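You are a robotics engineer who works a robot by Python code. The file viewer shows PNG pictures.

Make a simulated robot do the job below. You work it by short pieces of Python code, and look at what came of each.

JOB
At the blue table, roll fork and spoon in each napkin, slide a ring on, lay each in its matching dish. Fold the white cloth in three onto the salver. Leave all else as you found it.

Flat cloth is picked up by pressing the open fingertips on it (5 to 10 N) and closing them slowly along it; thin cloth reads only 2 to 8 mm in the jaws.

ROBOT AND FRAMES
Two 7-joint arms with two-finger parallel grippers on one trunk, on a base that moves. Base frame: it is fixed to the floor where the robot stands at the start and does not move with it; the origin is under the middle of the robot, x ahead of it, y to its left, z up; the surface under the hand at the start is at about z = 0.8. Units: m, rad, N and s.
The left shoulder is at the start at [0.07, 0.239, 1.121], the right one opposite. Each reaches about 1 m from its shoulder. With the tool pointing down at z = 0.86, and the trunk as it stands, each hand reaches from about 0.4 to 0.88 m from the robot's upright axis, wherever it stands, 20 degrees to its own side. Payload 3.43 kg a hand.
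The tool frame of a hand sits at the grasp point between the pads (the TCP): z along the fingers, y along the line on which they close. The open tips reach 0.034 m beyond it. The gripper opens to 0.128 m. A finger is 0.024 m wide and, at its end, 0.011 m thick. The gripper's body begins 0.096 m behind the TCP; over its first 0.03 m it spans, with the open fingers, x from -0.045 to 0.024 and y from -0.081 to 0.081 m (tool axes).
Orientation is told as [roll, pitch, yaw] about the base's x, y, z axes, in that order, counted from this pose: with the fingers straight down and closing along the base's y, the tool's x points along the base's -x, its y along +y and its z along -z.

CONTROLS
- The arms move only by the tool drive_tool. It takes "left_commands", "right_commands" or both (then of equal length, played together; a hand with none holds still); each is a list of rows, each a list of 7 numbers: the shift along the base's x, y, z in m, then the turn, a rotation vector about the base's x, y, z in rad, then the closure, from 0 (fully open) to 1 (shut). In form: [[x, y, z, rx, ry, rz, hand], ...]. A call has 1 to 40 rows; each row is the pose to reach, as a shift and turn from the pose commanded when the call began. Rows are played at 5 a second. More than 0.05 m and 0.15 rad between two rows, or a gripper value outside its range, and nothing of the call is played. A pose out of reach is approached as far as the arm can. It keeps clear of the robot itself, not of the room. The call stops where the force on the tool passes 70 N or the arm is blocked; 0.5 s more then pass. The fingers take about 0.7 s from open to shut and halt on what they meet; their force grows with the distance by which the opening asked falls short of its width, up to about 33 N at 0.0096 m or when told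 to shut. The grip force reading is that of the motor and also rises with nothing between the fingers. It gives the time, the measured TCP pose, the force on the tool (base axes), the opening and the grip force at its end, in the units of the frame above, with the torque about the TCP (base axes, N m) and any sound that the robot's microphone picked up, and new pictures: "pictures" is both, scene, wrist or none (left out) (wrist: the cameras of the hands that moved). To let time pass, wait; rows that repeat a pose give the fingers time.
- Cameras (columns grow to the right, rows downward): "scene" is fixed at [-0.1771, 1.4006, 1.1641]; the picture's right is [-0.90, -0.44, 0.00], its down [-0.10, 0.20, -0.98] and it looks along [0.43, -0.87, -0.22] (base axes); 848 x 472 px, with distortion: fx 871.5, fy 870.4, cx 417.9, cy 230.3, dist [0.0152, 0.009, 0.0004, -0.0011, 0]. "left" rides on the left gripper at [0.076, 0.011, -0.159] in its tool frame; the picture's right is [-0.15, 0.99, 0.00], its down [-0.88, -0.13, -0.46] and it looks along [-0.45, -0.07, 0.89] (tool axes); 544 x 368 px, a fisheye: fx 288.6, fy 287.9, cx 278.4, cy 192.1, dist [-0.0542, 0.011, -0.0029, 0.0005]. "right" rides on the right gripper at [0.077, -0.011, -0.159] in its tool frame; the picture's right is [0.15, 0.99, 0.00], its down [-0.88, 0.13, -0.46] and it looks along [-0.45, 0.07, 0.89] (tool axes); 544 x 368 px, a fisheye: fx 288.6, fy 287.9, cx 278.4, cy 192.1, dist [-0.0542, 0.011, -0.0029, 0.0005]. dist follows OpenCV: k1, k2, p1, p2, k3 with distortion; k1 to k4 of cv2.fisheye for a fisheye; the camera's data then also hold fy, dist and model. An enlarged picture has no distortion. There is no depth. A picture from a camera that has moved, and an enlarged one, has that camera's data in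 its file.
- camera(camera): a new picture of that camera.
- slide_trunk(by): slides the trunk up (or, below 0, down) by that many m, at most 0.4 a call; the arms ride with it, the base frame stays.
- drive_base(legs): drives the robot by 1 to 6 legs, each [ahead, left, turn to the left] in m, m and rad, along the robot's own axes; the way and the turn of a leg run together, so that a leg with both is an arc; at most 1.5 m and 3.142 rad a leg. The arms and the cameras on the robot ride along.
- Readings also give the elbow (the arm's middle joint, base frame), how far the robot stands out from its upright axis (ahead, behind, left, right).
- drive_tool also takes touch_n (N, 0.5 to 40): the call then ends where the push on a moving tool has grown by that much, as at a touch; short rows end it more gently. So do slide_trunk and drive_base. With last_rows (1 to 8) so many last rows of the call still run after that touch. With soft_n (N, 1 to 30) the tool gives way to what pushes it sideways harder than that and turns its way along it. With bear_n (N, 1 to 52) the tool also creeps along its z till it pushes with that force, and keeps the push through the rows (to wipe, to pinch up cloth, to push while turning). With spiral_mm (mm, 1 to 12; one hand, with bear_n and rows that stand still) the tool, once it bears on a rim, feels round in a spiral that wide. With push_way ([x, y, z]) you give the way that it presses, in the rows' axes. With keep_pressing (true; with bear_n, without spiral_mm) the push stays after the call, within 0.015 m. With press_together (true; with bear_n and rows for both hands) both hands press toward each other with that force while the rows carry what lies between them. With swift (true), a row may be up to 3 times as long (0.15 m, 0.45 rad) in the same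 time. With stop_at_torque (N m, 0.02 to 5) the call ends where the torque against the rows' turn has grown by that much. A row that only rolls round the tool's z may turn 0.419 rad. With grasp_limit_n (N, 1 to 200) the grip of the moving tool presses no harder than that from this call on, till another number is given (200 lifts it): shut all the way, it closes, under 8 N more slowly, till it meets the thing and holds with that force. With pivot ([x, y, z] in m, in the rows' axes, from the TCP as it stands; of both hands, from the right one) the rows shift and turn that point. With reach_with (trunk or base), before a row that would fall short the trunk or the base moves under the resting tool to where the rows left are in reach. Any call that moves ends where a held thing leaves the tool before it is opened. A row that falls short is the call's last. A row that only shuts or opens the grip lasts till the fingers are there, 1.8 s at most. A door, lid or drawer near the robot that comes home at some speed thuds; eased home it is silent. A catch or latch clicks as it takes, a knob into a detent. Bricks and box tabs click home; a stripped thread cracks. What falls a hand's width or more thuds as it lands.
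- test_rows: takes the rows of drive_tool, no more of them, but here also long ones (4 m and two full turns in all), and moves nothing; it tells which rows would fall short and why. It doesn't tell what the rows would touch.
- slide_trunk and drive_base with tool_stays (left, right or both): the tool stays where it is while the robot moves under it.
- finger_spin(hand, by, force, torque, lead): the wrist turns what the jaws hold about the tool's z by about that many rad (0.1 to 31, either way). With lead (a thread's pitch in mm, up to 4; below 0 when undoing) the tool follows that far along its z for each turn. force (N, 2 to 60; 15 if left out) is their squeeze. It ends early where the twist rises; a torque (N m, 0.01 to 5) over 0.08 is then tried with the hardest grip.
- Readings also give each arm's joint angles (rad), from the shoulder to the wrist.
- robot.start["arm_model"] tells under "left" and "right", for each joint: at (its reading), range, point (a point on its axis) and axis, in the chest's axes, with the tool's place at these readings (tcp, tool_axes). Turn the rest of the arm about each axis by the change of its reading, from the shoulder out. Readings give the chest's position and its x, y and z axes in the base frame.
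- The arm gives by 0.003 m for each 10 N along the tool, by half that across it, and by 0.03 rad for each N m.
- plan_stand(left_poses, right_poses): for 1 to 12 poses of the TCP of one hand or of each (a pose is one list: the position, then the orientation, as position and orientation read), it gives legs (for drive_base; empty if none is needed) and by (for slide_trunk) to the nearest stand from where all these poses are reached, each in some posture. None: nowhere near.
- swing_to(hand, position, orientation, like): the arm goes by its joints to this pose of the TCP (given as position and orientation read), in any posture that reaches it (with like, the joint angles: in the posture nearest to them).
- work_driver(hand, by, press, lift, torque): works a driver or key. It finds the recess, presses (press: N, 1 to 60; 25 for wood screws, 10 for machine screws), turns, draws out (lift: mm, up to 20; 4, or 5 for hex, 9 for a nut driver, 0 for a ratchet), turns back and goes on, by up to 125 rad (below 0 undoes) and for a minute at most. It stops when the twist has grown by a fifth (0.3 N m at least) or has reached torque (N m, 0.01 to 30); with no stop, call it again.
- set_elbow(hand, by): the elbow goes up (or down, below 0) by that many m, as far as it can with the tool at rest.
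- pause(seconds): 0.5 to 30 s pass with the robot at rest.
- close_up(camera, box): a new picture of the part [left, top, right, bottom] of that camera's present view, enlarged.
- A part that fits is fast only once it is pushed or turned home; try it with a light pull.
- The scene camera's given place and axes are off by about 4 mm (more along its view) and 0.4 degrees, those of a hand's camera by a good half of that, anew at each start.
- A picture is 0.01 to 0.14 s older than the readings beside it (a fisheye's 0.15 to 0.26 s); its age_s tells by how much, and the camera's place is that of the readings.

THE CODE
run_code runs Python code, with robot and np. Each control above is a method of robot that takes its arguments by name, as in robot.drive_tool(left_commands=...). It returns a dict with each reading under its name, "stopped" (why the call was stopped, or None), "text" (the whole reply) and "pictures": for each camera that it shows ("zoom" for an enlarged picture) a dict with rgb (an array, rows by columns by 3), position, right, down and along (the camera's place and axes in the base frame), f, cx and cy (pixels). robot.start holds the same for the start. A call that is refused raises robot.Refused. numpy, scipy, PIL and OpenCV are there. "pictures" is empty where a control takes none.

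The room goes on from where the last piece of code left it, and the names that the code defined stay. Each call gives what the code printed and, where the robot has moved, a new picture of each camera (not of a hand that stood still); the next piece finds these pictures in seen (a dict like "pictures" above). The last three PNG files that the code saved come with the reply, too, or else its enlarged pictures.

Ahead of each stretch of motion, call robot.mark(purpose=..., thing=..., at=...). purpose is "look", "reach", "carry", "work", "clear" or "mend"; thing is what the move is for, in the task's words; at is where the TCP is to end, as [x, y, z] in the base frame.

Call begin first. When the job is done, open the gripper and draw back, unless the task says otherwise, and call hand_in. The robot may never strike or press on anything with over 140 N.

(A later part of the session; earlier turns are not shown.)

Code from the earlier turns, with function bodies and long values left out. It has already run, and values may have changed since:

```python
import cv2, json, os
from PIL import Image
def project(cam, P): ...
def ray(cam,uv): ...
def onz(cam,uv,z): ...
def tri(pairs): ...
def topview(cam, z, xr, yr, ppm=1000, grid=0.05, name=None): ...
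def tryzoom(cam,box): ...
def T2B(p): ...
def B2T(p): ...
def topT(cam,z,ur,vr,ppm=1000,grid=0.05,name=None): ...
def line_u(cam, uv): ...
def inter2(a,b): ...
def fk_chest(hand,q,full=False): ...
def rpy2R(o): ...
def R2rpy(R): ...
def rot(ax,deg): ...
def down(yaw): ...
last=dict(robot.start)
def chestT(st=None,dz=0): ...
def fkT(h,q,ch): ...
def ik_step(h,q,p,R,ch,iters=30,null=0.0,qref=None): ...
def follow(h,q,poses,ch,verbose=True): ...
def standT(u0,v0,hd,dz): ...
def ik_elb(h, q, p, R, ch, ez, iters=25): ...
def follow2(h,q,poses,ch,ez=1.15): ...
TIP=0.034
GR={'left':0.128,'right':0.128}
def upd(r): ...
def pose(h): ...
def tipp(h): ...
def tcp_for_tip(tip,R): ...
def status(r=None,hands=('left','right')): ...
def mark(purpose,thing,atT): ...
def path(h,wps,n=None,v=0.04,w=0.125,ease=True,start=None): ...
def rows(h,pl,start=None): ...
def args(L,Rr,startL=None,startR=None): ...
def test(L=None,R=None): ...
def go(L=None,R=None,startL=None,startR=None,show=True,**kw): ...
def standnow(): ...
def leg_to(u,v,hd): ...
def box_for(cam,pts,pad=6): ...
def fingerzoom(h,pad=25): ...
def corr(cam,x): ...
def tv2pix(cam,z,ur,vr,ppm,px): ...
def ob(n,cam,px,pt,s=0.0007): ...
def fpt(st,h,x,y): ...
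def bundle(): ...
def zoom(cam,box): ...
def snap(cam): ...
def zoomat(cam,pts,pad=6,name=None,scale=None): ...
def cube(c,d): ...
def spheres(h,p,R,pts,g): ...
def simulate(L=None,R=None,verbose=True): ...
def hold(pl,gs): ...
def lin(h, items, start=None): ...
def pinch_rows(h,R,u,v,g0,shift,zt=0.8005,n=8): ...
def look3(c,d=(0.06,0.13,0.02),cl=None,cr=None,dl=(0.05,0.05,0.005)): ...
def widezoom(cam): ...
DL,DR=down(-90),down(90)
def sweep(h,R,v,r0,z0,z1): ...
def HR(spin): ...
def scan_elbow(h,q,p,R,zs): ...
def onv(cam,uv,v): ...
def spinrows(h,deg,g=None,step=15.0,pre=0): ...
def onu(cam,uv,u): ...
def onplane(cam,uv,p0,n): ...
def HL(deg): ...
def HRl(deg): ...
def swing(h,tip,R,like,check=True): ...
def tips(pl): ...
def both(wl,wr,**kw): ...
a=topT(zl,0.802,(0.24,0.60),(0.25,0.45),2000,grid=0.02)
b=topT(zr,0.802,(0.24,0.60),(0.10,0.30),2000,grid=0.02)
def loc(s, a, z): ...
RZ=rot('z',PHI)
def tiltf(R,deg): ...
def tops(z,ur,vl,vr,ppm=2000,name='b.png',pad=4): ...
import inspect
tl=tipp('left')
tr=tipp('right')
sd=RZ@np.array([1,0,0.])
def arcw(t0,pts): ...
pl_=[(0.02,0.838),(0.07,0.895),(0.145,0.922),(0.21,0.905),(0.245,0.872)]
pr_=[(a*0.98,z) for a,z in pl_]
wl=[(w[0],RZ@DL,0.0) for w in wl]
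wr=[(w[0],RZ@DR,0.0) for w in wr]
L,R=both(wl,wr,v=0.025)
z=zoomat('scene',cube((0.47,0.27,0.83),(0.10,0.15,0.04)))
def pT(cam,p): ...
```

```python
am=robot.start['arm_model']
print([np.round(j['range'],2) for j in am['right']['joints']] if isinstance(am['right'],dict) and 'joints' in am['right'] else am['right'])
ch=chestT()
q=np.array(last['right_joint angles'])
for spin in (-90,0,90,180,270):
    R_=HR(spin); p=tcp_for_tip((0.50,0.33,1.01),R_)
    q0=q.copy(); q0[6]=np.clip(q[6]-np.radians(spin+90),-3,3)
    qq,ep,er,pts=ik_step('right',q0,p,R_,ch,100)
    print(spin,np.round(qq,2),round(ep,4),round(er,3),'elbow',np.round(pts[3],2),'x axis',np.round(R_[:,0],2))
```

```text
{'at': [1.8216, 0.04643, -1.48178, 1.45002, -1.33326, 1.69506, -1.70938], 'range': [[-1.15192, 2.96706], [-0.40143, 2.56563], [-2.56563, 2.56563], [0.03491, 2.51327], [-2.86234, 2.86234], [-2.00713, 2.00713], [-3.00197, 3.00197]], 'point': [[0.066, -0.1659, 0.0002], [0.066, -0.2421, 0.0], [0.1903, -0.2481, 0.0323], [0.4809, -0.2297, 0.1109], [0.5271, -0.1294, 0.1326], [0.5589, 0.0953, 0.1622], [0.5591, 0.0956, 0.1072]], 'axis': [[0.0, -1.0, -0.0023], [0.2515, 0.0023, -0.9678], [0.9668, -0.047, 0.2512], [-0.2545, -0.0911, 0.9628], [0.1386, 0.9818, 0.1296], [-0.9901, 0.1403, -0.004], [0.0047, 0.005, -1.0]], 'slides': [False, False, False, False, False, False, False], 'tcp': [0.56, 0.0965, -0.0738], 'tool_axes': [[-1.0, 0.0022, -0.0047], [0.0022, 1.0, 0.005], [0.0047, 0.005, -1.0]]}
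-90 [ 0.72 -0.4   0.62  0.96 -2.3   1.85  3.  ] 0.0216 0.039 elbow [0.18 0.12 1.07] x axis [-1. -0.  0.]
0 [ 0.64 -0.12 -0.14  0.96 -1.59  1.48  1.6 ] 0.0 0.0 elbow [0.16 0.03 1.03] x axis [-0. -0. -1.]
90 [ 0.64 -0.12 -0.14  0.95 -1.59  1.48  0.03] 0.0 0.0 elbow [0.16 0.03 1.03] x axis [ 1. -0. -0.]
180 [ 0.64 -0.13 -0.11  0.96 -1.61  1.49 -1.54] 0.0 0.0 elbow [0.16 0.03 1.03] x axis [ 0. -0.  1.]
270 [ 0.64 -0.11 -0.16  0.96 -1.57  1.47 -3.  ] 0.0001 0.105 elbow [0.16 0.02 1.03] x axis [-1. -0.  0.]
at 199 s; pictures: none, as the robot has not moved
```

```python
for P in [(0.48,0.30,0.95),(0.50,0.33,0.97),(0.46,0.26,0.95),(0.46,0.33,0.97)]:
    for spin in (90,260):
        R_=HR(spin); p=tcp_for_tip(P,R_)
        q0=np.array([0.64,-0.12,-0.14,0.95,-1.59,1.48,0.03-np.radians(spin-90)])
        qq,ep,er,pts=ik_step('right',q0,p,R_,ch,100)
        print(P,spin,np.round(qq,2),round(ep,4),round(er,3),'elbow',np.round(pts[3],2),'wrist',np.round(pts[5],2))
tl=tipp('left'); tr=tipp('right')
wl=[((0.548,0.3486,0.852),RZ@DL,0.0),((0.556,0.349,0.827),None,0.0)]
wr=[((0.549,0.1968,0.853),RZ@DR,0.0),((0.554,0.1972,0.829),None,0.0)]
L,R=both(wl,wr,v=0.015)
L=hold(L,[0.012,0.02,0.02]); R=hold(R,[0.012,0.02,0.02])
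print(np.round(np.linalg.norm(tips(L)-tips(R),axis=1),4), np.linalg.norm(tl-tr))
r=test(L,R); d=simulate(L,R)
```

```text
(0.48, 0.3, 0.95) 90 [ 0.6  -0.08 -0.11  0.87 -1.57  1.52 -0.11] 0.0 0.0 elbow [0.15 0.01 1.02] wrist [0.48 0.03 0.95]
(0.48, 0.3, 0.95) 260 [ 0.6  -0.08 -0.12  0.87 -1.57  1.52 -3.  ] 0.0001 0.07 elbow [0.15 0.01 1.02] wrist [0.48 0.03 0.95]
(0.5, 0.33, 0.97) 90 [ 0.66 -0.12 -0.13  0.8  -1.58  1.48 -0.1 ] 0.0 0.0 elbow [0.17 0.03 1.04] wrist [0.5  0.06 0.97]
(0.5, 0.33, 0.97) 260 [ 0.66 -0.12 -0.14  0.8  -1.57  1.47 -3.  ] 0.0001 0.067 elbow [0.17 0.03 1.04] wrist [0.5  0.06 0.97]
(0.46, 0.26, 0.95) 90 [ 0.53 -0.03 -0.08  0.99 -1.56  1.57 -0.05] 0.0 0.0 elbow [ 0.13 -0.01  1.  ] wrist [ 0.46 -0.01  0.95]
(0.46, 0.26, 0.95) 260 [ 0.53 -0.04 -0.07  0.99 -1.57  1.58 -3.  ] 0.0 0.016 elbow [ 0.13 -0.01  1.  ] wrist [ 0.46 -0.01  0.95]
(0.46, 0.33, 0.97) 90 [ 0.52 -0.11 -0.14  1.04 -1.6   1.48  0.01] 0.0 0.0 elbow [0.12 0.03 1.  ] wrist [0.46 0.06 0.97]
(0.46, 0.33, 0.97) 260 [ 0.52 -0.11 -0.15  1.04 -1.6   1.48 -2.96] 0.0 0.0 elbow [0.12 0.03 1.  ] wrist [0.46 0.06 0.97]
[0.1524 0.1519 0.1517 0.1517 0.1518 0.1518 0.1518 0.1518] 0.15273711433072218
TEST 8 8 every row is in reach
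arm-arm min 0.052 at row 0, end 0.052; counter 0.323; lowest link z {'left': np.float64(0.941), 'right': np.float64(0.943)}
   left [ 1.16  0.37 -1.5   1.07  1.27 -1.32 -0.71] elbow [0.31 0.56 1.19]
   right [ 1.1  -0.09 -1.21  0.64 -2.17  1.42  2.13] elbow [0.27 0.03 1.17]
at 199 s; pictures: scene
```

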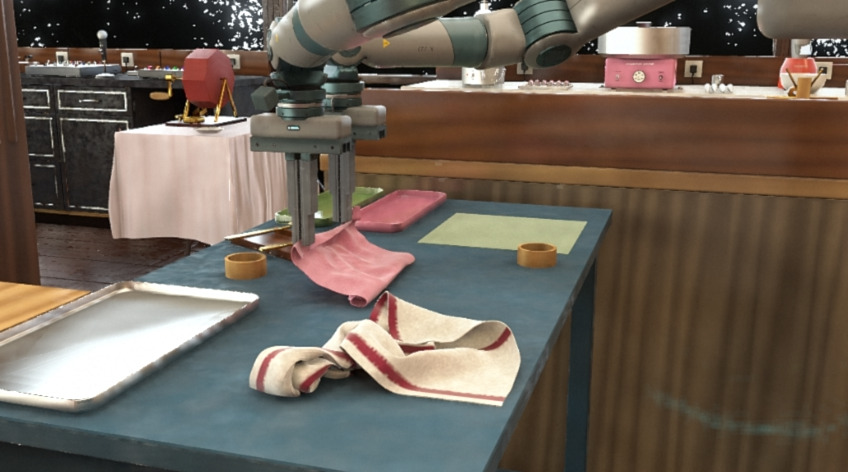

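```python
L,R=both(wl,wr,v=0.015)
mark('work','pink napkin',tips(L)[-1]+np.array([0,0,TIP]))
r=go(L,R)
Zs=tops(0.810,(0.38,0.62),(0.22,0.44),(0.08,0.30),ppm=2000,name='a.png')
z=zoomat('scene',cube((0.48,0.27,0.82),(0.08,0.14,0.02)),name='b.png')
```

```text
t 201.6 stopped: None {}
  left tip [0.556  0.3482 0.8267] z [ 0.002 -0.003 -1.   ] y [0.999 0.048 0.002] w 0.0019 gf 13.3 F [-0.07  0.21  0.6 ] M [-0.03   0.004  0.   ]
       q [1.155, 0.375, -1.491, 1.093, 1.255, -1.323, -0.693] elbow [0.308 0.567 1.191]
  right tip [0.5542 0.1968 0.8293] z [ 0.002 -0.002 -1.   ] y [-0.999 -0.05  -0.002] w 0.0015 gf 13.6 F [-0.17 -0.48  0.7 ] M [ 0.089 -0.013  0.03 ]
       q [1.075, -0.075, -1.162, 0.696, -2.222, 1.447, 2.138] elbow [0.262 0.025 1.163]
at 202 s; pictures: scene, right, left, a.png, b.png
```

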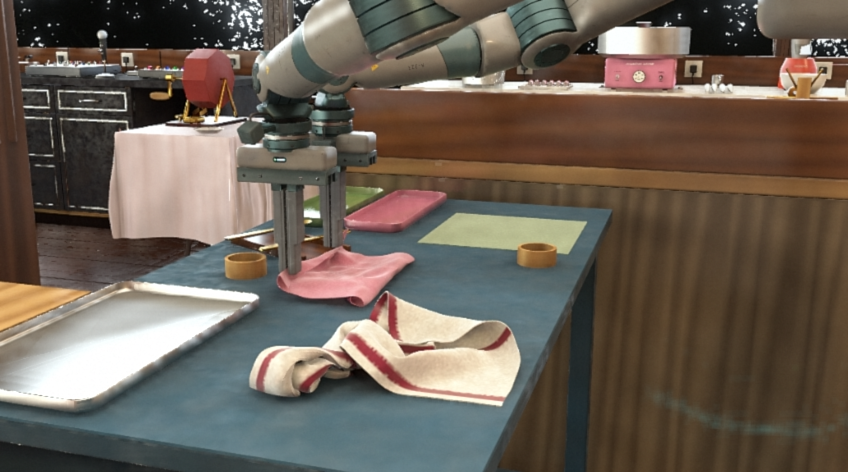

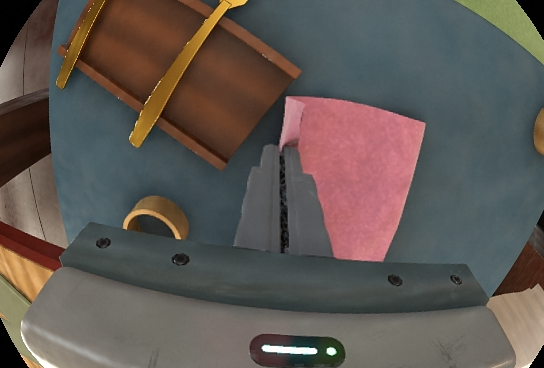

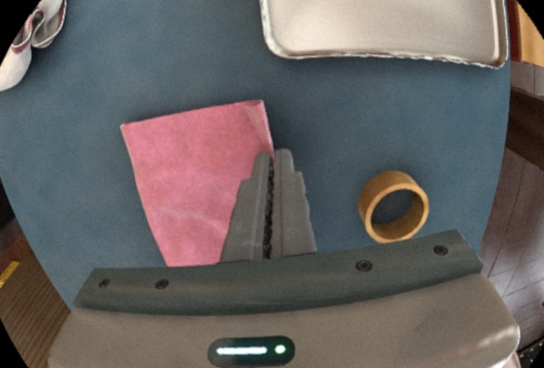

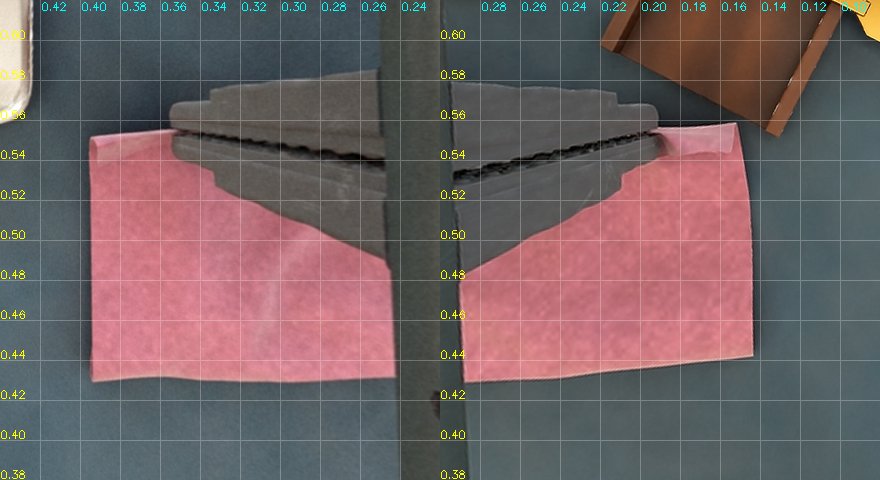

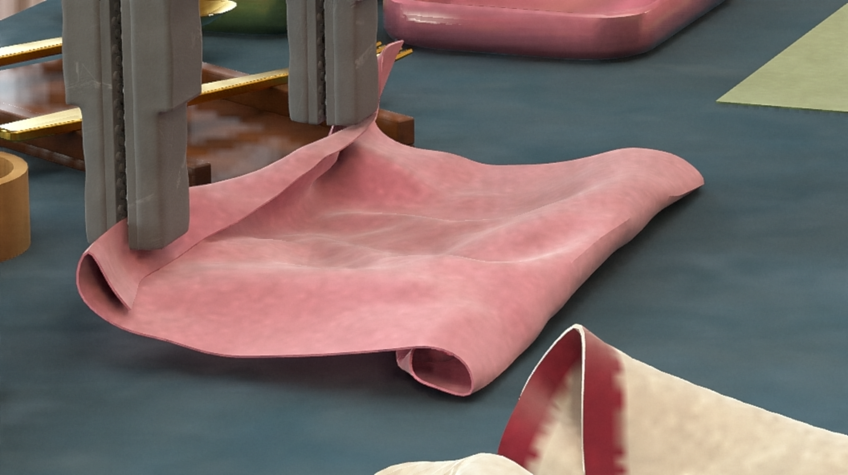

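```python
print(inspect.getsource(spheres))
def lowhand(h,pl):
    out=[]
    for p,R_,g in pl:
        pts=[p+R_@np.array(x) for x in [(a,b,c) for a in(-0.045,0.03) for b in(-0.081,0.081) for c in(-0.096,-0.14)]+[(a,b,c) for a in(0.06,0.10) for b in(-0.03,0.03) for c in(-0.14,-0.19)]+[(a,b*(g/2+0.011),TIP) for a in(-0.012,0.012) for b in(-1,1)]]
        out.append(min(x[2] for x in pts))
    return np.round(out,3)
tl=tipp('left'); tr=tipp('right')
GL=down(-90+1.5)
L0=lin('left',[(None,None,0.012),(None,None,0.02),(tl+[0.002,0,0.008],None,0.022)])
R0=lin('right',[(None,None,0.012),(None,None,0.02),(tr+[0.002,0,0.008],None,0.022)])
GRs=dict(GR); GR['left']=0.022; GR['right']=0.022
wl=[((0.555,0.349,0.87),None,0.025),((0.51,0.335,0.895),GL,0.05,5),((0.455,0.29,0.875),GL,0.07,8)]
wr=[((0.55,0.19,0.875),None,0.025),((0.43,0.12,0.953),HR(88),0.06)]
a=path('right',wr,start=R0[-1][:2]); b=path('left',wl,start=L0[-1][:2],n=len(a))
GR.update(GRs)
L=L0+b; R=R0+a
print(lowhand('right',R)); print(np.round(tips(L)[::3],3))
r=test(L,R); d=simulate(L,R); print(np.round(d,3))
```

```text
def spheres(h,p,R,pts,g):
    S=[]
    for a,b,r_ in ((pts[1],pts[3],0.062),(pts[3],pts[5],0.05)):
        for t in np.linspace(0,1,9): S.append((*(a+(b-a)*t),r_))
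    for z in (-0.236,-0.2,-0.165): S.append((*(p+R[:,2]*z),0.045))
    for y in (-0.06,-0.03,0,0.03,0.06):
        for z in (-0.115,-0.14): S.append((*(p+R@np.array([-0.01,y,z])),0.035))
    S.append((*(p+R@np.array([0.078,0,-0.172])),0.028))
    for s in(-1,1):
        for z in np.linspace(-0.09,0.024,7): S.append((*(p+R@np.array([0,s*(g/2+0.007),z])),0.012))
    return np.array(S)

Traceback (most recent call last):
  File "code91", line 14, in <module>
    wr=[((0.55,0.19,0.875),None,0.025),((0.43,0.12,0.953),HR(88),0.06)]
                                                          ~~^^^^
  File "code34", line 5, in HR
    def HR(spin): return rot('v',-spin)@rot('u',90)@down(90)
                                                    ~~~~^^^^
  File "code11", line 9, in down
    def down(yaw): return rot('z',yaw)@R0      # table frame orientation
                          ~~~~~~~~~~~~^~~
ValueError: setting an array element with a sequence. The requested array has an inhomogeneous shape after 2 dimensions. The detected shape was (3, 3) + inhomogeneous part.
at 202 s; pictures: none, as the robot has not moved
```

```python
R0=np.diag([-1.,1.,-1.]); GR.update({'left':0.0,'right':0.0})
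print(np.allclose(down(-90),DL),np.allclose(down(90),DR))
def chain(h,pl,wps,**kw):
    g=GR[h]; GR[h]=pl[-1][2]
    try: return pl+path(h,wps,start=pl[-1][:2],**kw)
    finally: GR[h]=g
GL=down(-90+1.5)
La=lin('left',[(None,None,0.012),(None,None,0.02),(tl+[0.002,0,0.008],None,0.022)])
Ra=lin('right',[(None,None,0.012),(None,None,0.02),(tr+[0.002,0,0.008],None,0.022)])
wl=[((0.555,0.349,0.87),None,0.025),((0.51,0.335,0.895),GL,0.05,5),((0.455,0.29,0.875),GL,0.07,8)]
wr=[((0.55,0.19,0.875),None,0.025),((0.43,0.12,0.953),HR(88),0.06)]
R=chain('right',Ra,wr); L=chain('left',La,wl,n=len(R)-3)
print(lowhand('right',R)); print(np.round(tips(L)[::3],3))
r=test(L,R); d=simulate(L,R); print(np.round(d,3))
```

```text
True True
[0.829 0.829 0.837 0.856 0.877 0.884 0.891 0.896 0.901 0.904 0.907 0.909 0.91  0.911 0.912 0.912 0.912 0.902 0.891 0.881 0.874 0.871]
[[0.556 0.348 0.827]
 [0.557 0.349 0.85 ]
 [0.543 0.347 0.885]
 [0.518 0.339 0.894]
 [0.499 0.329 0.895]
 [0.481 0.317 0.892]
 [0.465 0.302 0.885]
 [0.455 0.29  0.875]]
TEST 22 22 every row is in reach
arm-arm min 0.052 at row 2, end 0.126; counter 0.064; lowest link z {'left': np.float64(0.941), 'right': np.float64(0.858)}
   left [ 1.19  0.43 -1.55  1.53  1.23 -1.42 -0.33] elbow [0.31 0.59 1.21]
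   right [ 0.56  0.41 -0.57  1.06 -0.93  1.42 -0.12] elbow [ 0.1  -0.18  1.03]
[0.052 0.052 0.052 0.055 0.066 0.084 0.096 0.109 0.122 0.135 0.144 0.142 0.14  0.139 0.137 0.136 0.134 0.133 0.131 0.129 0.127 0.126]
at 202 s; pictures: scene
```

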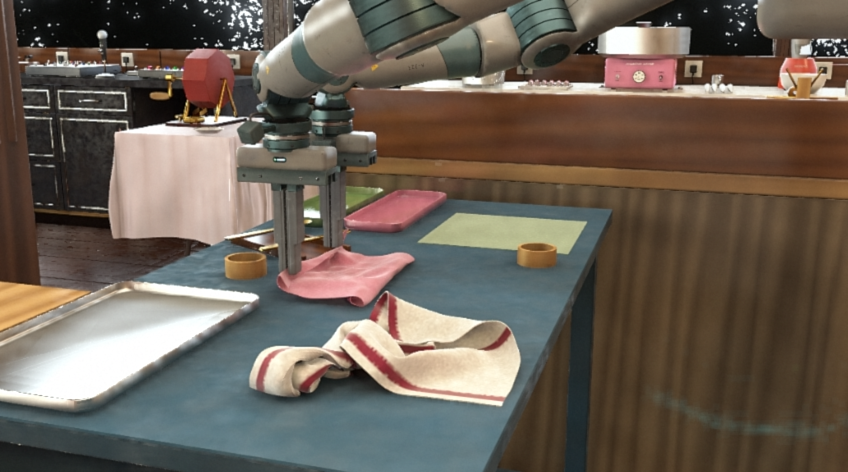

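```python
wr=[((0.55,0.19,0.875),None,0.025),((0.43,0.15,0.958),HR(88),0.06)]
R=chain('right',Ra,wr); L=chain('left',La,wl,n=len(R)-3)
r=test(L,R); d=simulate(L,R)
if 'every row' in r['text'] and min(d)>0.02:
    mark('reach','pink napkin with fork and spoon',(0.455,0.275,0.836))
    r=go(L,R)
    Zs=tops(0.812,(0.38,0.60),(0.22,0.44),None,ppm=2000,name='a.png')
    z=zoomat('scene',cube((0.48,0.27,0.82),(0.08,0.14,0.02)),name='b.png')
```

```text
TEST 22 22 every row is in reach
arm-arm min 0.052 at row 2, end 0.095; counter 0.071; lowest link z {'left': np.float64(0.941), 'right': np.float64(0.863)}
   left [ 1.19  0.43 -1.55  1.53  1.23 -1.42 -0.33] elbow [0.31 0.59 1.21]
   right [ 0.55  0.39 -0.58  1.11 -0.95  1.37 -0.08] elbow [ 0.1  -0.17  1.02]
t 207.7 stopped: None {}
  left tip [0.4544 0.2909 0.875 ] z [-0.005  0.005 -1.   ] y [ 1.     0.023 -0.005] w 0.0681 gf 0.0 F [0.09 0.59 0.4 ] M [-0.099  0.014  0.   ]
       q [1.189, 0.433, -1.536, 1.543, 1.225, -1.442, -0.332] elbow [0.307 0.591 1.204]
  right tip [0.4298 0.1496 0.9579] z [-0.003  1.     0.   ] y [-0.042  0.    -0.999] w 0.0585 gf 0.1 F [ 1.24 -1.19  2.1 ] M [-0.325 -0.013  0.3  ]
       q [0.545, 0.384, -0.56, 1.124, -0.97, 1.377, -0.066] elbow [ 0.098 -0.167  1.022]
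at 208 s; pictures: scene, right, left, a.png, b.png
```

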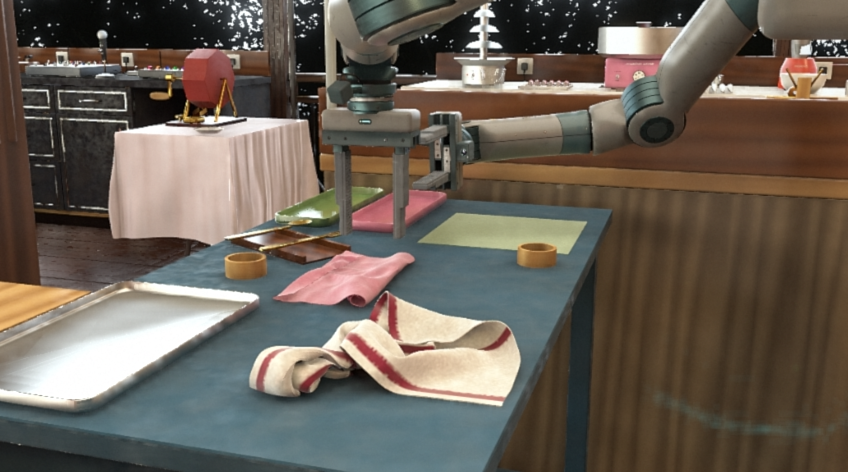

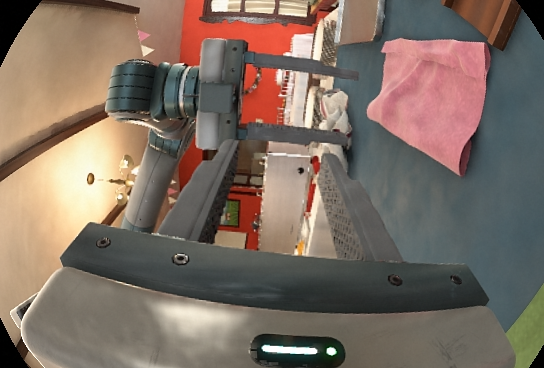

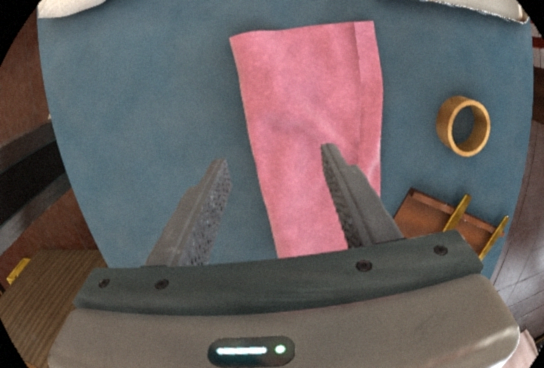

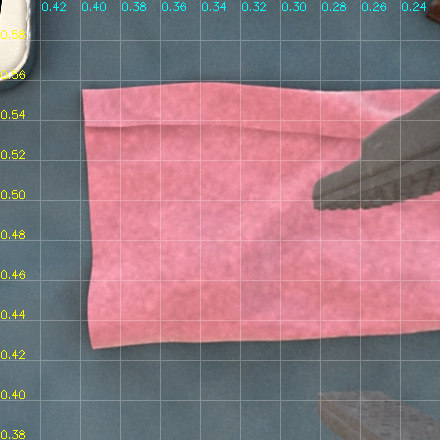

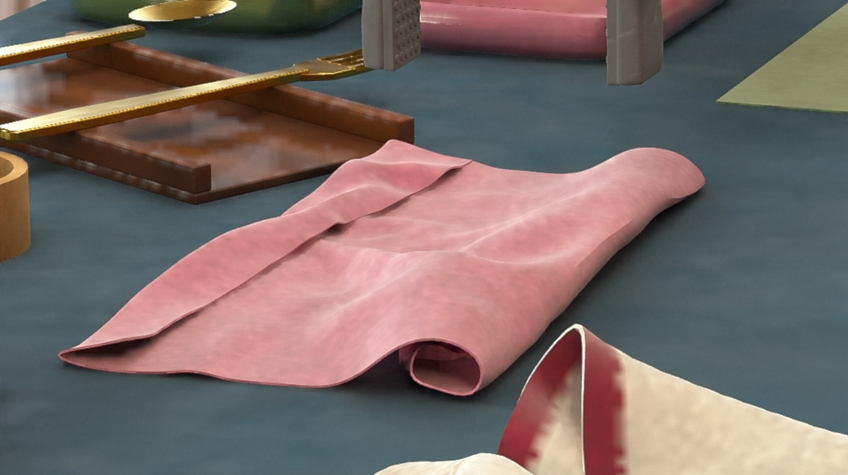

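```python
L=path('left',[((0.4555,0.278,0.84),GL,0.068),((0.456,0.275,0.803),GL,0.066,3)],v=0.02)
L=hold(L,[0.066,0.052,0.040,0.028,0.016,0.0,0.0])
r=test(L,None)
if 'every row' in r['text']:
    mark('reach','pink napkin with fork and spoon',(0.456,0.275,0.837))
    r=go(L,None,grasp_limit_n=25)
    Z=look3((0.47,0.27,0.815),d=(0.07,0.14,0.02),cl=(0.47,0.33,0.81),dl=(0.07,0.07,0.01),cr=(0.47,0.22,0.81))
```

```text
TEST 14 0 every row is in reach
t 212.1 stopped: None {}
  left tip [0.4562 0.2742 0.8037] z [ 0.005 -0.002 -1.   ] y [1.    0.029 0.005] w 0.0137 gf 20.2 F [-0.41  0.67  0.6 ] M [-0.109 -0.125  0.   ]
       q [1.094, 0.365, -1.559, 1.403, 1.143, -1.342, -0.367] elbow [0.297 0.564 1.164]
at 212 s; pictures: scene, left, a.png, b.png, c.png
```

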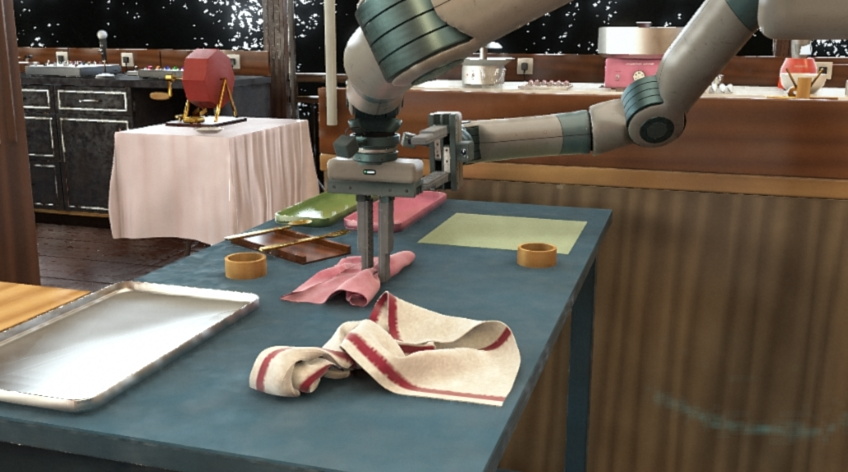

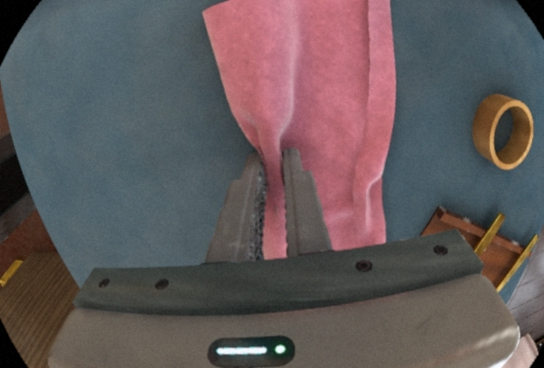

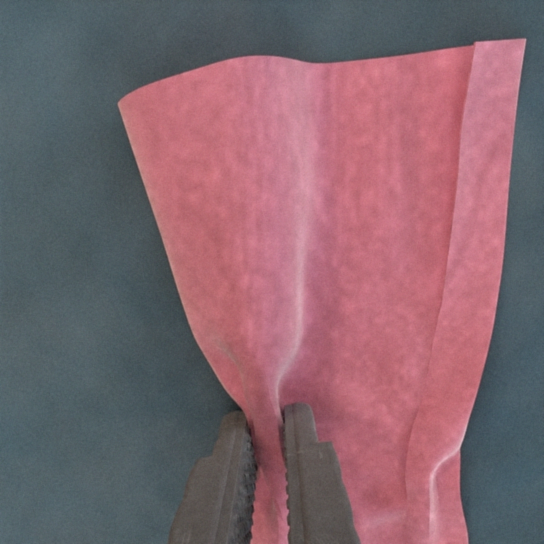

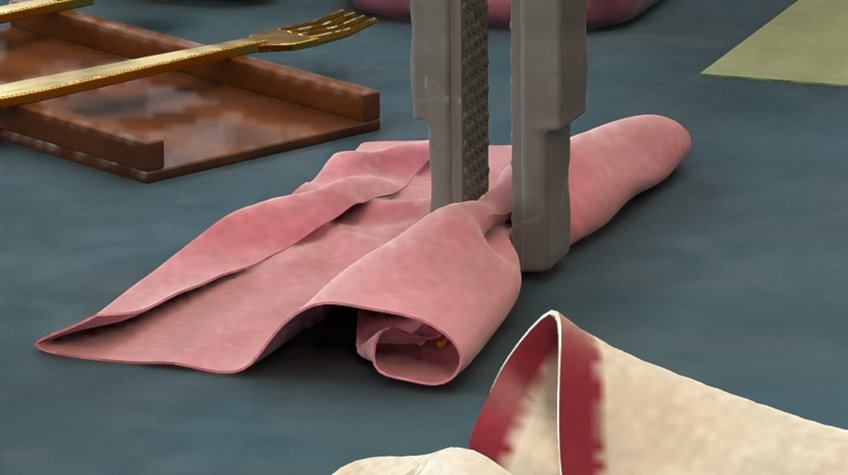

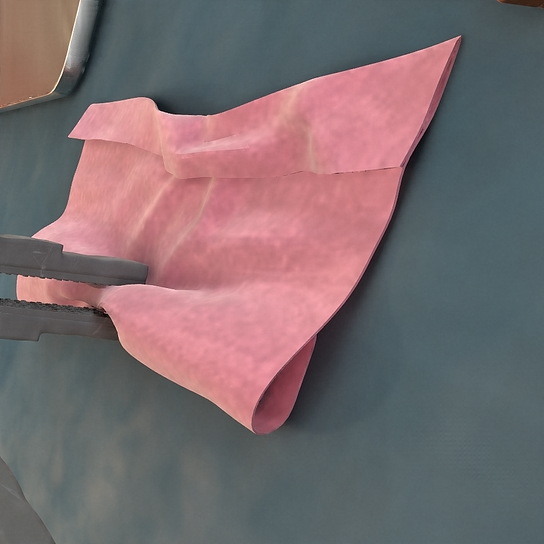

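```python
L=path('left',[((0.457,0.278,0.825),GL,0.0),((0.459,0.30,0.868),GL,0.0)],v=0.015)
r=test(L,None)
if 'every row' in r['text']:
    mark('carry','pink napkin with fork and spoon',(0.46,0.32,0.982))
    r=go(L,None)
    Z=look3((0.47,0.295,0.85),d=(0.07,0.14,0.05),cl=(0.47,0.37,0.86),dl=(0.07,0.07,0.01),cr=(0.46,0.23,0.86))
```

```text
TEST 7 0 every row is in reach
t 214.0 stopped: None {}
  left tip [0.4593 0.3002 0.8676] z [-0.004 -0.002 -1.   ] y [ 1.     0.027 -0.004] w 0.0137 gf 20.2 F [-0.44  0.47 -1.4 ] M [-0.064 -0.092 -0.01 ]
       q [1.178, 0.45, -1.534, 1.531, 1.22, -1.421, -0.353] elbow [0.304 0.597 1.201]
at 214 s; pictures: scene, left, a.png, b.png, c.png
```

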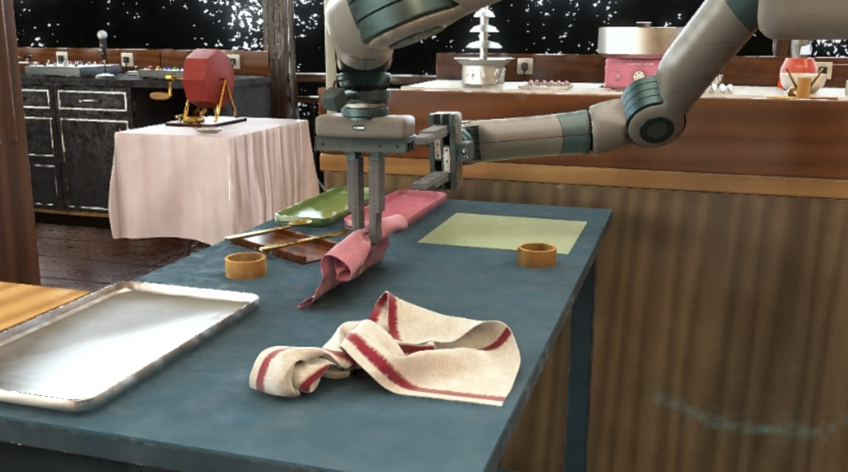

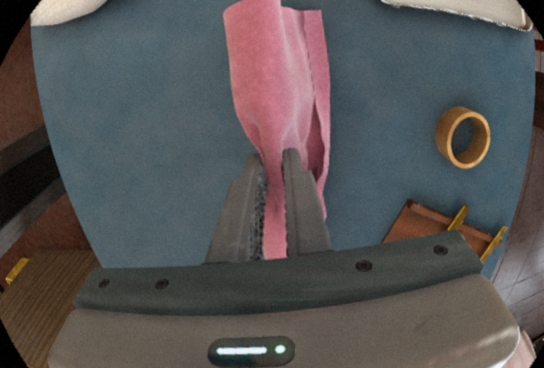

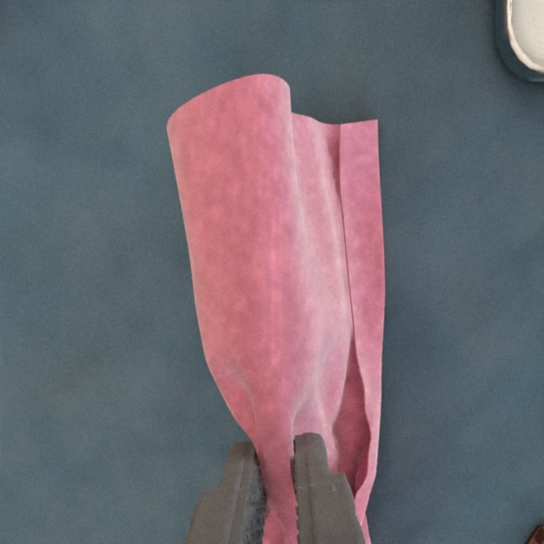

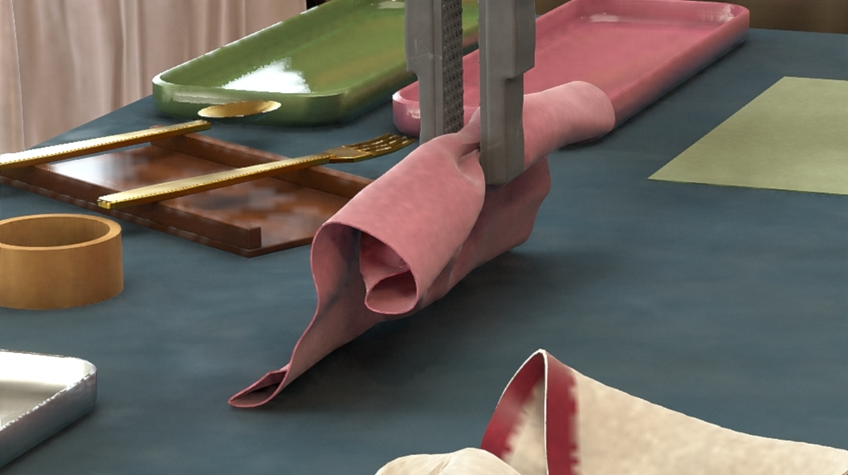

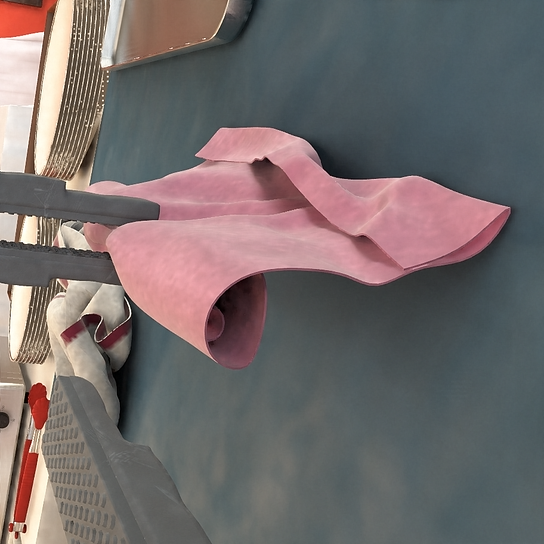

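```python
L=path('left',[((0.46,0.315,0.905),GL,0.0),((0.46,0.32,0.95),GL,0.0)],v=0.02)
r=test(L,None); d=simulate(L,None)
if 'every row' in r['text']:
    r=go(L,None)
    Z=look3((0.46,0.32,0.93),d=(0.06,0.14,0.06),cl=(0.46,0.38,0.95),dl=(0.06,0.08,0.04),cr=(0.46,0.25,0.93))
```

```text
TEST 6 0 every row is in reach
arm-arm min 0.110 at row 0, end 0.152; counter 0.135; lowest link z {'left': np.float64(0.988), 'right': np.float64(0.863)}
   left [ 1.3   0.52 -1.52  1.64  1.33 -1.5  -0.34] elbow [0.31 0.62 1.25]
   right [ 0.55  0.38 -0.57  1.1  -0.96  1.38 -0.07] elbow [ 0.1  -0.17  1.02]
t 215.7 stopped: None {}
  left tip [0.46   0.3201 0.9501] z [-0.002 -0.002 -1.   ] y [ 1.     0.02  -0.002] w 0.0137 gf 19.6 F [-0.37  0.26 -1.5 ] M [-0.043 -0.085 -0.01 ]
       q [1.272, 0.518, -1.473, 1.651, 1.307, -1.538, -0.339] elbow [0.308 0.625 1.242]
at 222 s; pictures: scene, left, a.png, b.png, c.png
```

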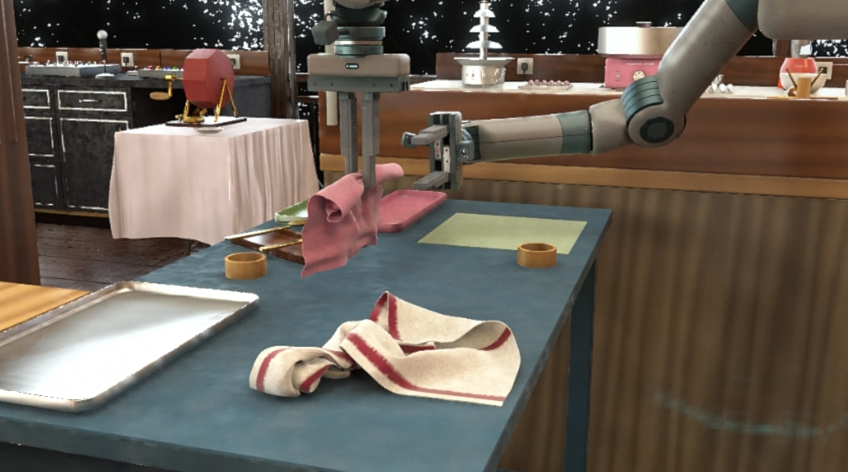

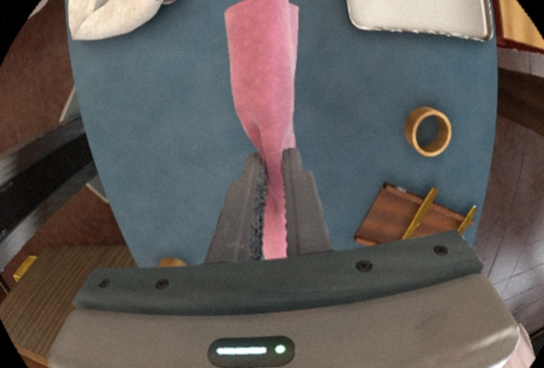

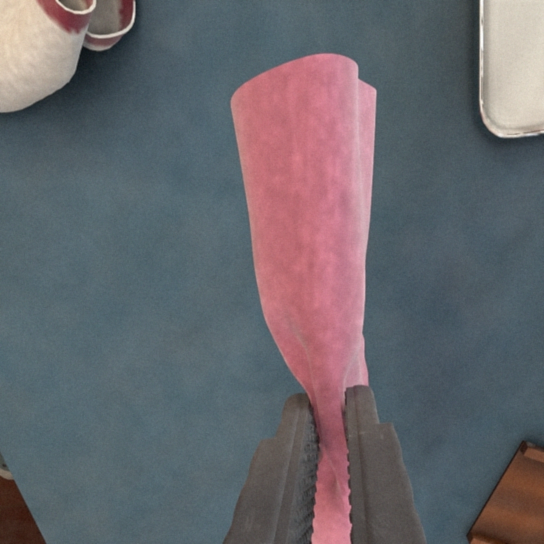

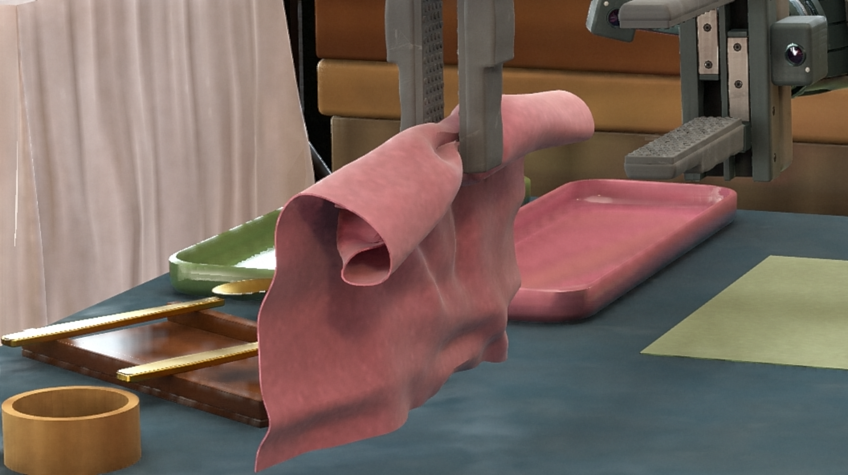

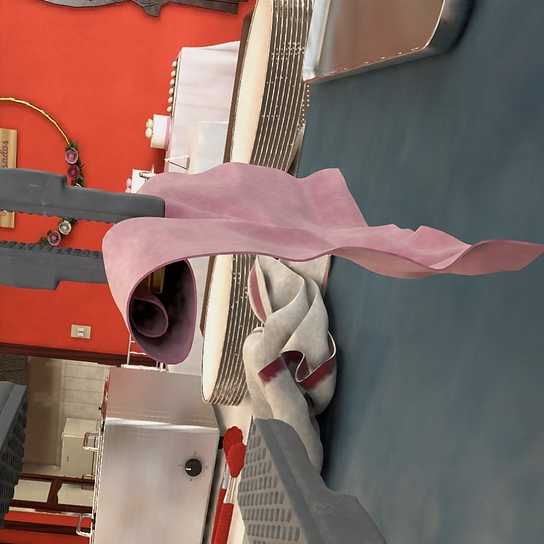

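```python
zr=zoomat('right',cube((0.458,0.20,0.957),(0.022,0.012,0.022)),pad=2)
im=(255*(zr['rgb']/255.)**0.6).astype(np.uint8)
def draw(cam,im,pts,col=(0,255,0)):
    im=im.copy()
    for p in pts:
        x,y=project(cam,T2B(np.array(p,float)))[0]; cv2.circle(im,(int(round(x)),int(round(y))),3,col,1)
    return im
im=draw(zr,im,[(0.4625,0.223,0.95+0.005*k) for k in range(4)])
im=draw(zr,im,[(u,0.19,0.955) for u in (0.44,0.45,0.46,0.47,0.48)],(0,200,255))
Image.fromarray(im).save('a.png')
zs=zoomat('scene',cube((0.46,0.32,0.95),(0.03,0.135,0.025)),pad=2)
im=draw(zs,zs['rgb'],[(0.46,v,0.955) for v in (0.19,0.22,0.25,0.28,0.32,0.36,0.40,0.44)])
Image.fromarray(im).save('b.png')
```

```text
at 230 s; pictures: a.png, b.png
```

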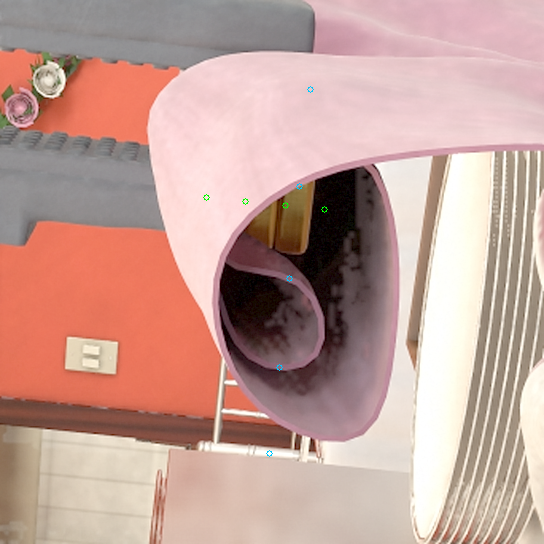

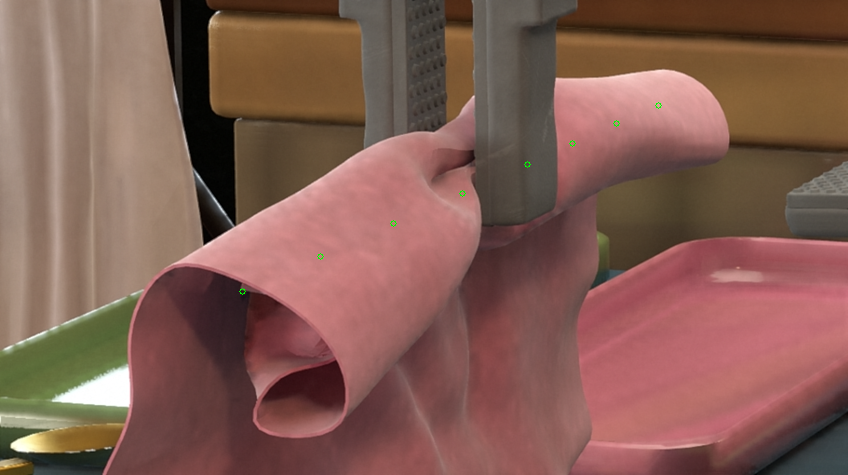

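```python
YA=rot('z',2.0)
RA=YA@HR(88)
R=path('right',[((0.438,0.24,0.957),RA,0.056),((0.444,0.29,0.957),RA,0.056),((0.460,0.302,0.957),RA,0.054,2)],v=0.03)
R=hold(R,[0.04,0.028,0.016,0.0,0.0])
print(np.round(tips(R),3))
r=test(None,R); d=simulate(None,R); print(np.round(d,3))
if 'every row' in r['text']:
    mark('reach','handles in the pink napkin',(0.461,0.268,0.957))
    r=go(None,R,grasp_limit_n=25); status(hands=['left'])
    Z=look3((0.46,0.30,0.94),d=(0.05,0.15,0.05),cl=(0.46,0.38,0.95),dl=(0.06,0.08,0.04),cr=(0.46,0.26,0.95))
```

```text
[[0.431 0.161 0.958]
 [0.432 0.182 0.957]
 [0.435 0.209 0.957]
 [0.438 0.236 0.957]
 [0.44  0.267 0.957]
 [0.444 0.29  0.957]
 [0.45  0.298 0.957]
 [0.456 0.302 0.957]
 [0.46  0.302 0.957]
 [0.46  0.302 0.957]
 [0.46  0.302 0.957]
 [0.46  0.302 0.957]
 [0.46  0.302 0.957]
 [0.46  0.302 0.957]]
TEST 0 14 every row is in reach
arm-arm min 0.005 at row 10, end 0.005; counter 0.142; lowest link z {'left': np.float64(1.064), 'right': np.float64(0.862)}
   left [ 1.3   0.52 -1.52  1.64  1.33 -1.5  -0.34] elbow [0.31 0.62 1.25]
   right [ 0.65  0.13 -0.66  0.95 -1.06  1.26 -0.09] elbow [ 0.15 -0.07  1.03]
[0.144 0.125 0.098 0.071 0.04  0.017 0.009 0.006 0.006 0.005 0.005 0.006 0.005 0.005]
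t 244.2 stopped: None {}
  right tip [0.4598 0.3018 0.9567] z [-0.032  0.999 -0.012] y [-0.028 -0.013 -1.   ] w 0.0111 gf 22.6 F [ 2.13 -0.62 -0.3 ] M [-0.555 -0.06   0.22 ]
       q [0.641, 0.152, -0.672, 0.997, -1.061, 1.243, -0.079] elbow [ 0.148 -0.071  1.026]
t 244.2 stopped: None {}
  left tip [0.4602 0.32   0.9527] z [-0.003 -0.005 -1.   ] y [ 1.     0.018 -0.003] w 0.0137 gf 20.6 F [-1.54  0.53  5.4 ] M [-0.215 -0.019 -0.04 ]
       q [1.274, 0.52, -1.47, 1.653, 1.312, -1.538, -0.339] elbow [0.308 0.625 1.243]
at 250 s; pictures: scene, right, a.png, b.png, c.png
```

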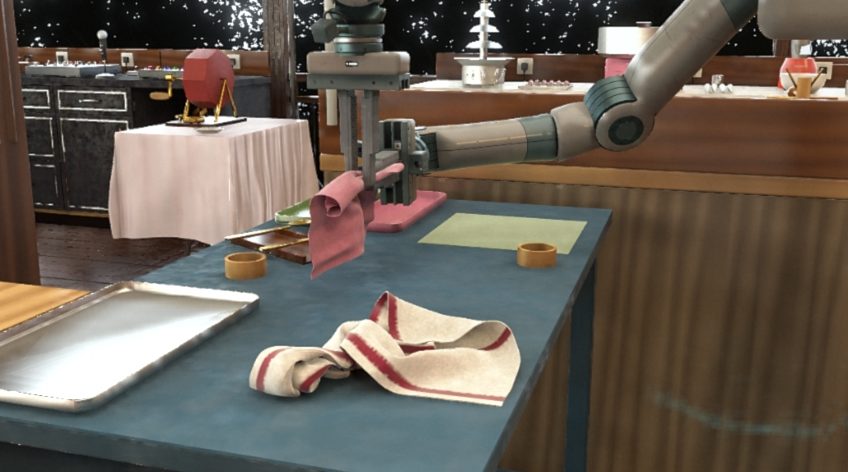

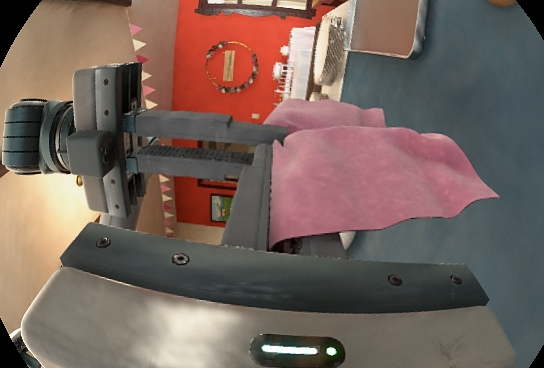

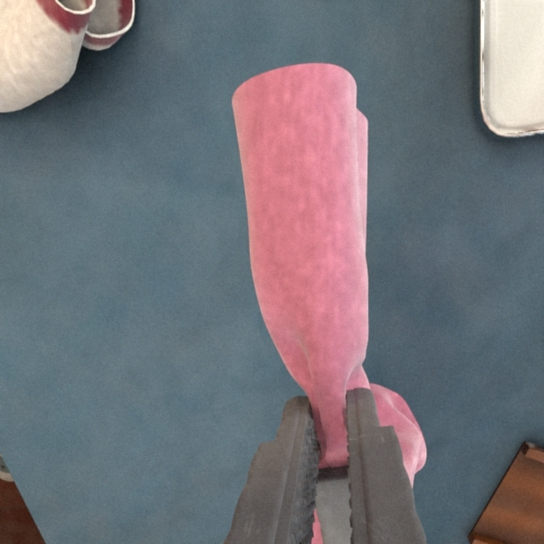

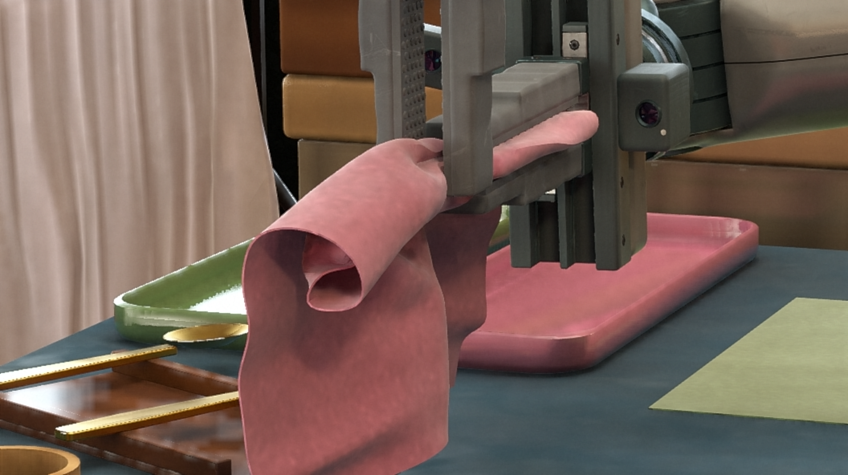

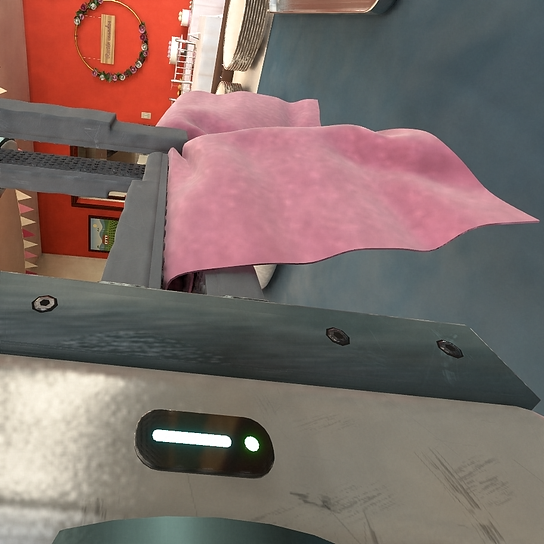

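```python
pl,Rl=pose('left')
R=spinrows('right',171,pre=3)
L=lin('left',[((0.46,0.322,0.950),GL,0.02),(None,None,0.05),(None,None,0.08)])
r=test(L,R); d=simulate(L,R)
if 'every row' in r['text'] and min(d)>0.0:
    mark('work','pink napkin',pose('right')[0])
    r=go(L,R)
    Z=look3((0.46,0.30,0.94),d=(0.05,0.15,0.05),cl=(0.46,0.38,0.95),dl=(0.06,0.08,0.04),cr=(0.46,0.30,0.95))
```

```text
TEST 3 16 every row is in reach
arm-arm min 0.011 at row 0, end 0.031; counter 0.233; lowest link z {'left': np.float64(1.064), 'right': np.float64(0.863)}
   left [ 1.31  0.52 -1.53  1.64  1.34 -1.49 -0.33] elbow [0.31 0.62 1.25]
   right [ 0.56 -0.05 -0.2   0.97 -1.51  1.5  -3.  ] elbow [ 0.14 -0.    1.01]
t 260.6 stopped: None {}
  left tip [0.4599 0.3214 0.9469] z [ 0.009  0.005 -1.   ] y [1.    0.027 0.009] w 0.0799 gf 0.0 F [-0.44  0.47 -0.3 ] M [-0.081 -0.069  0.   ]
       q [1.269, 0.518, -1.478, 1.658, 1.292, -1.538, -0.321] elbow [0.308 0.625 1.241]
  right tip [0.4601 0.302  0.9574] z [-0.032  0.999 -0.022] y [0.188 0.028 0.982] w 0.0107 gf 22.5 F [ 0.89 -0.84  1.1 ] M [-0.402  0.018  0.26 ]
       q [0.578, 0.052, -0.412, 1.011, -1.325, 1.375, -2.988] elbow [ 0.135 -0.035  1.01 ]
at 261 s; pictures: scene, right, left, a.png, b.png, c.png
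```

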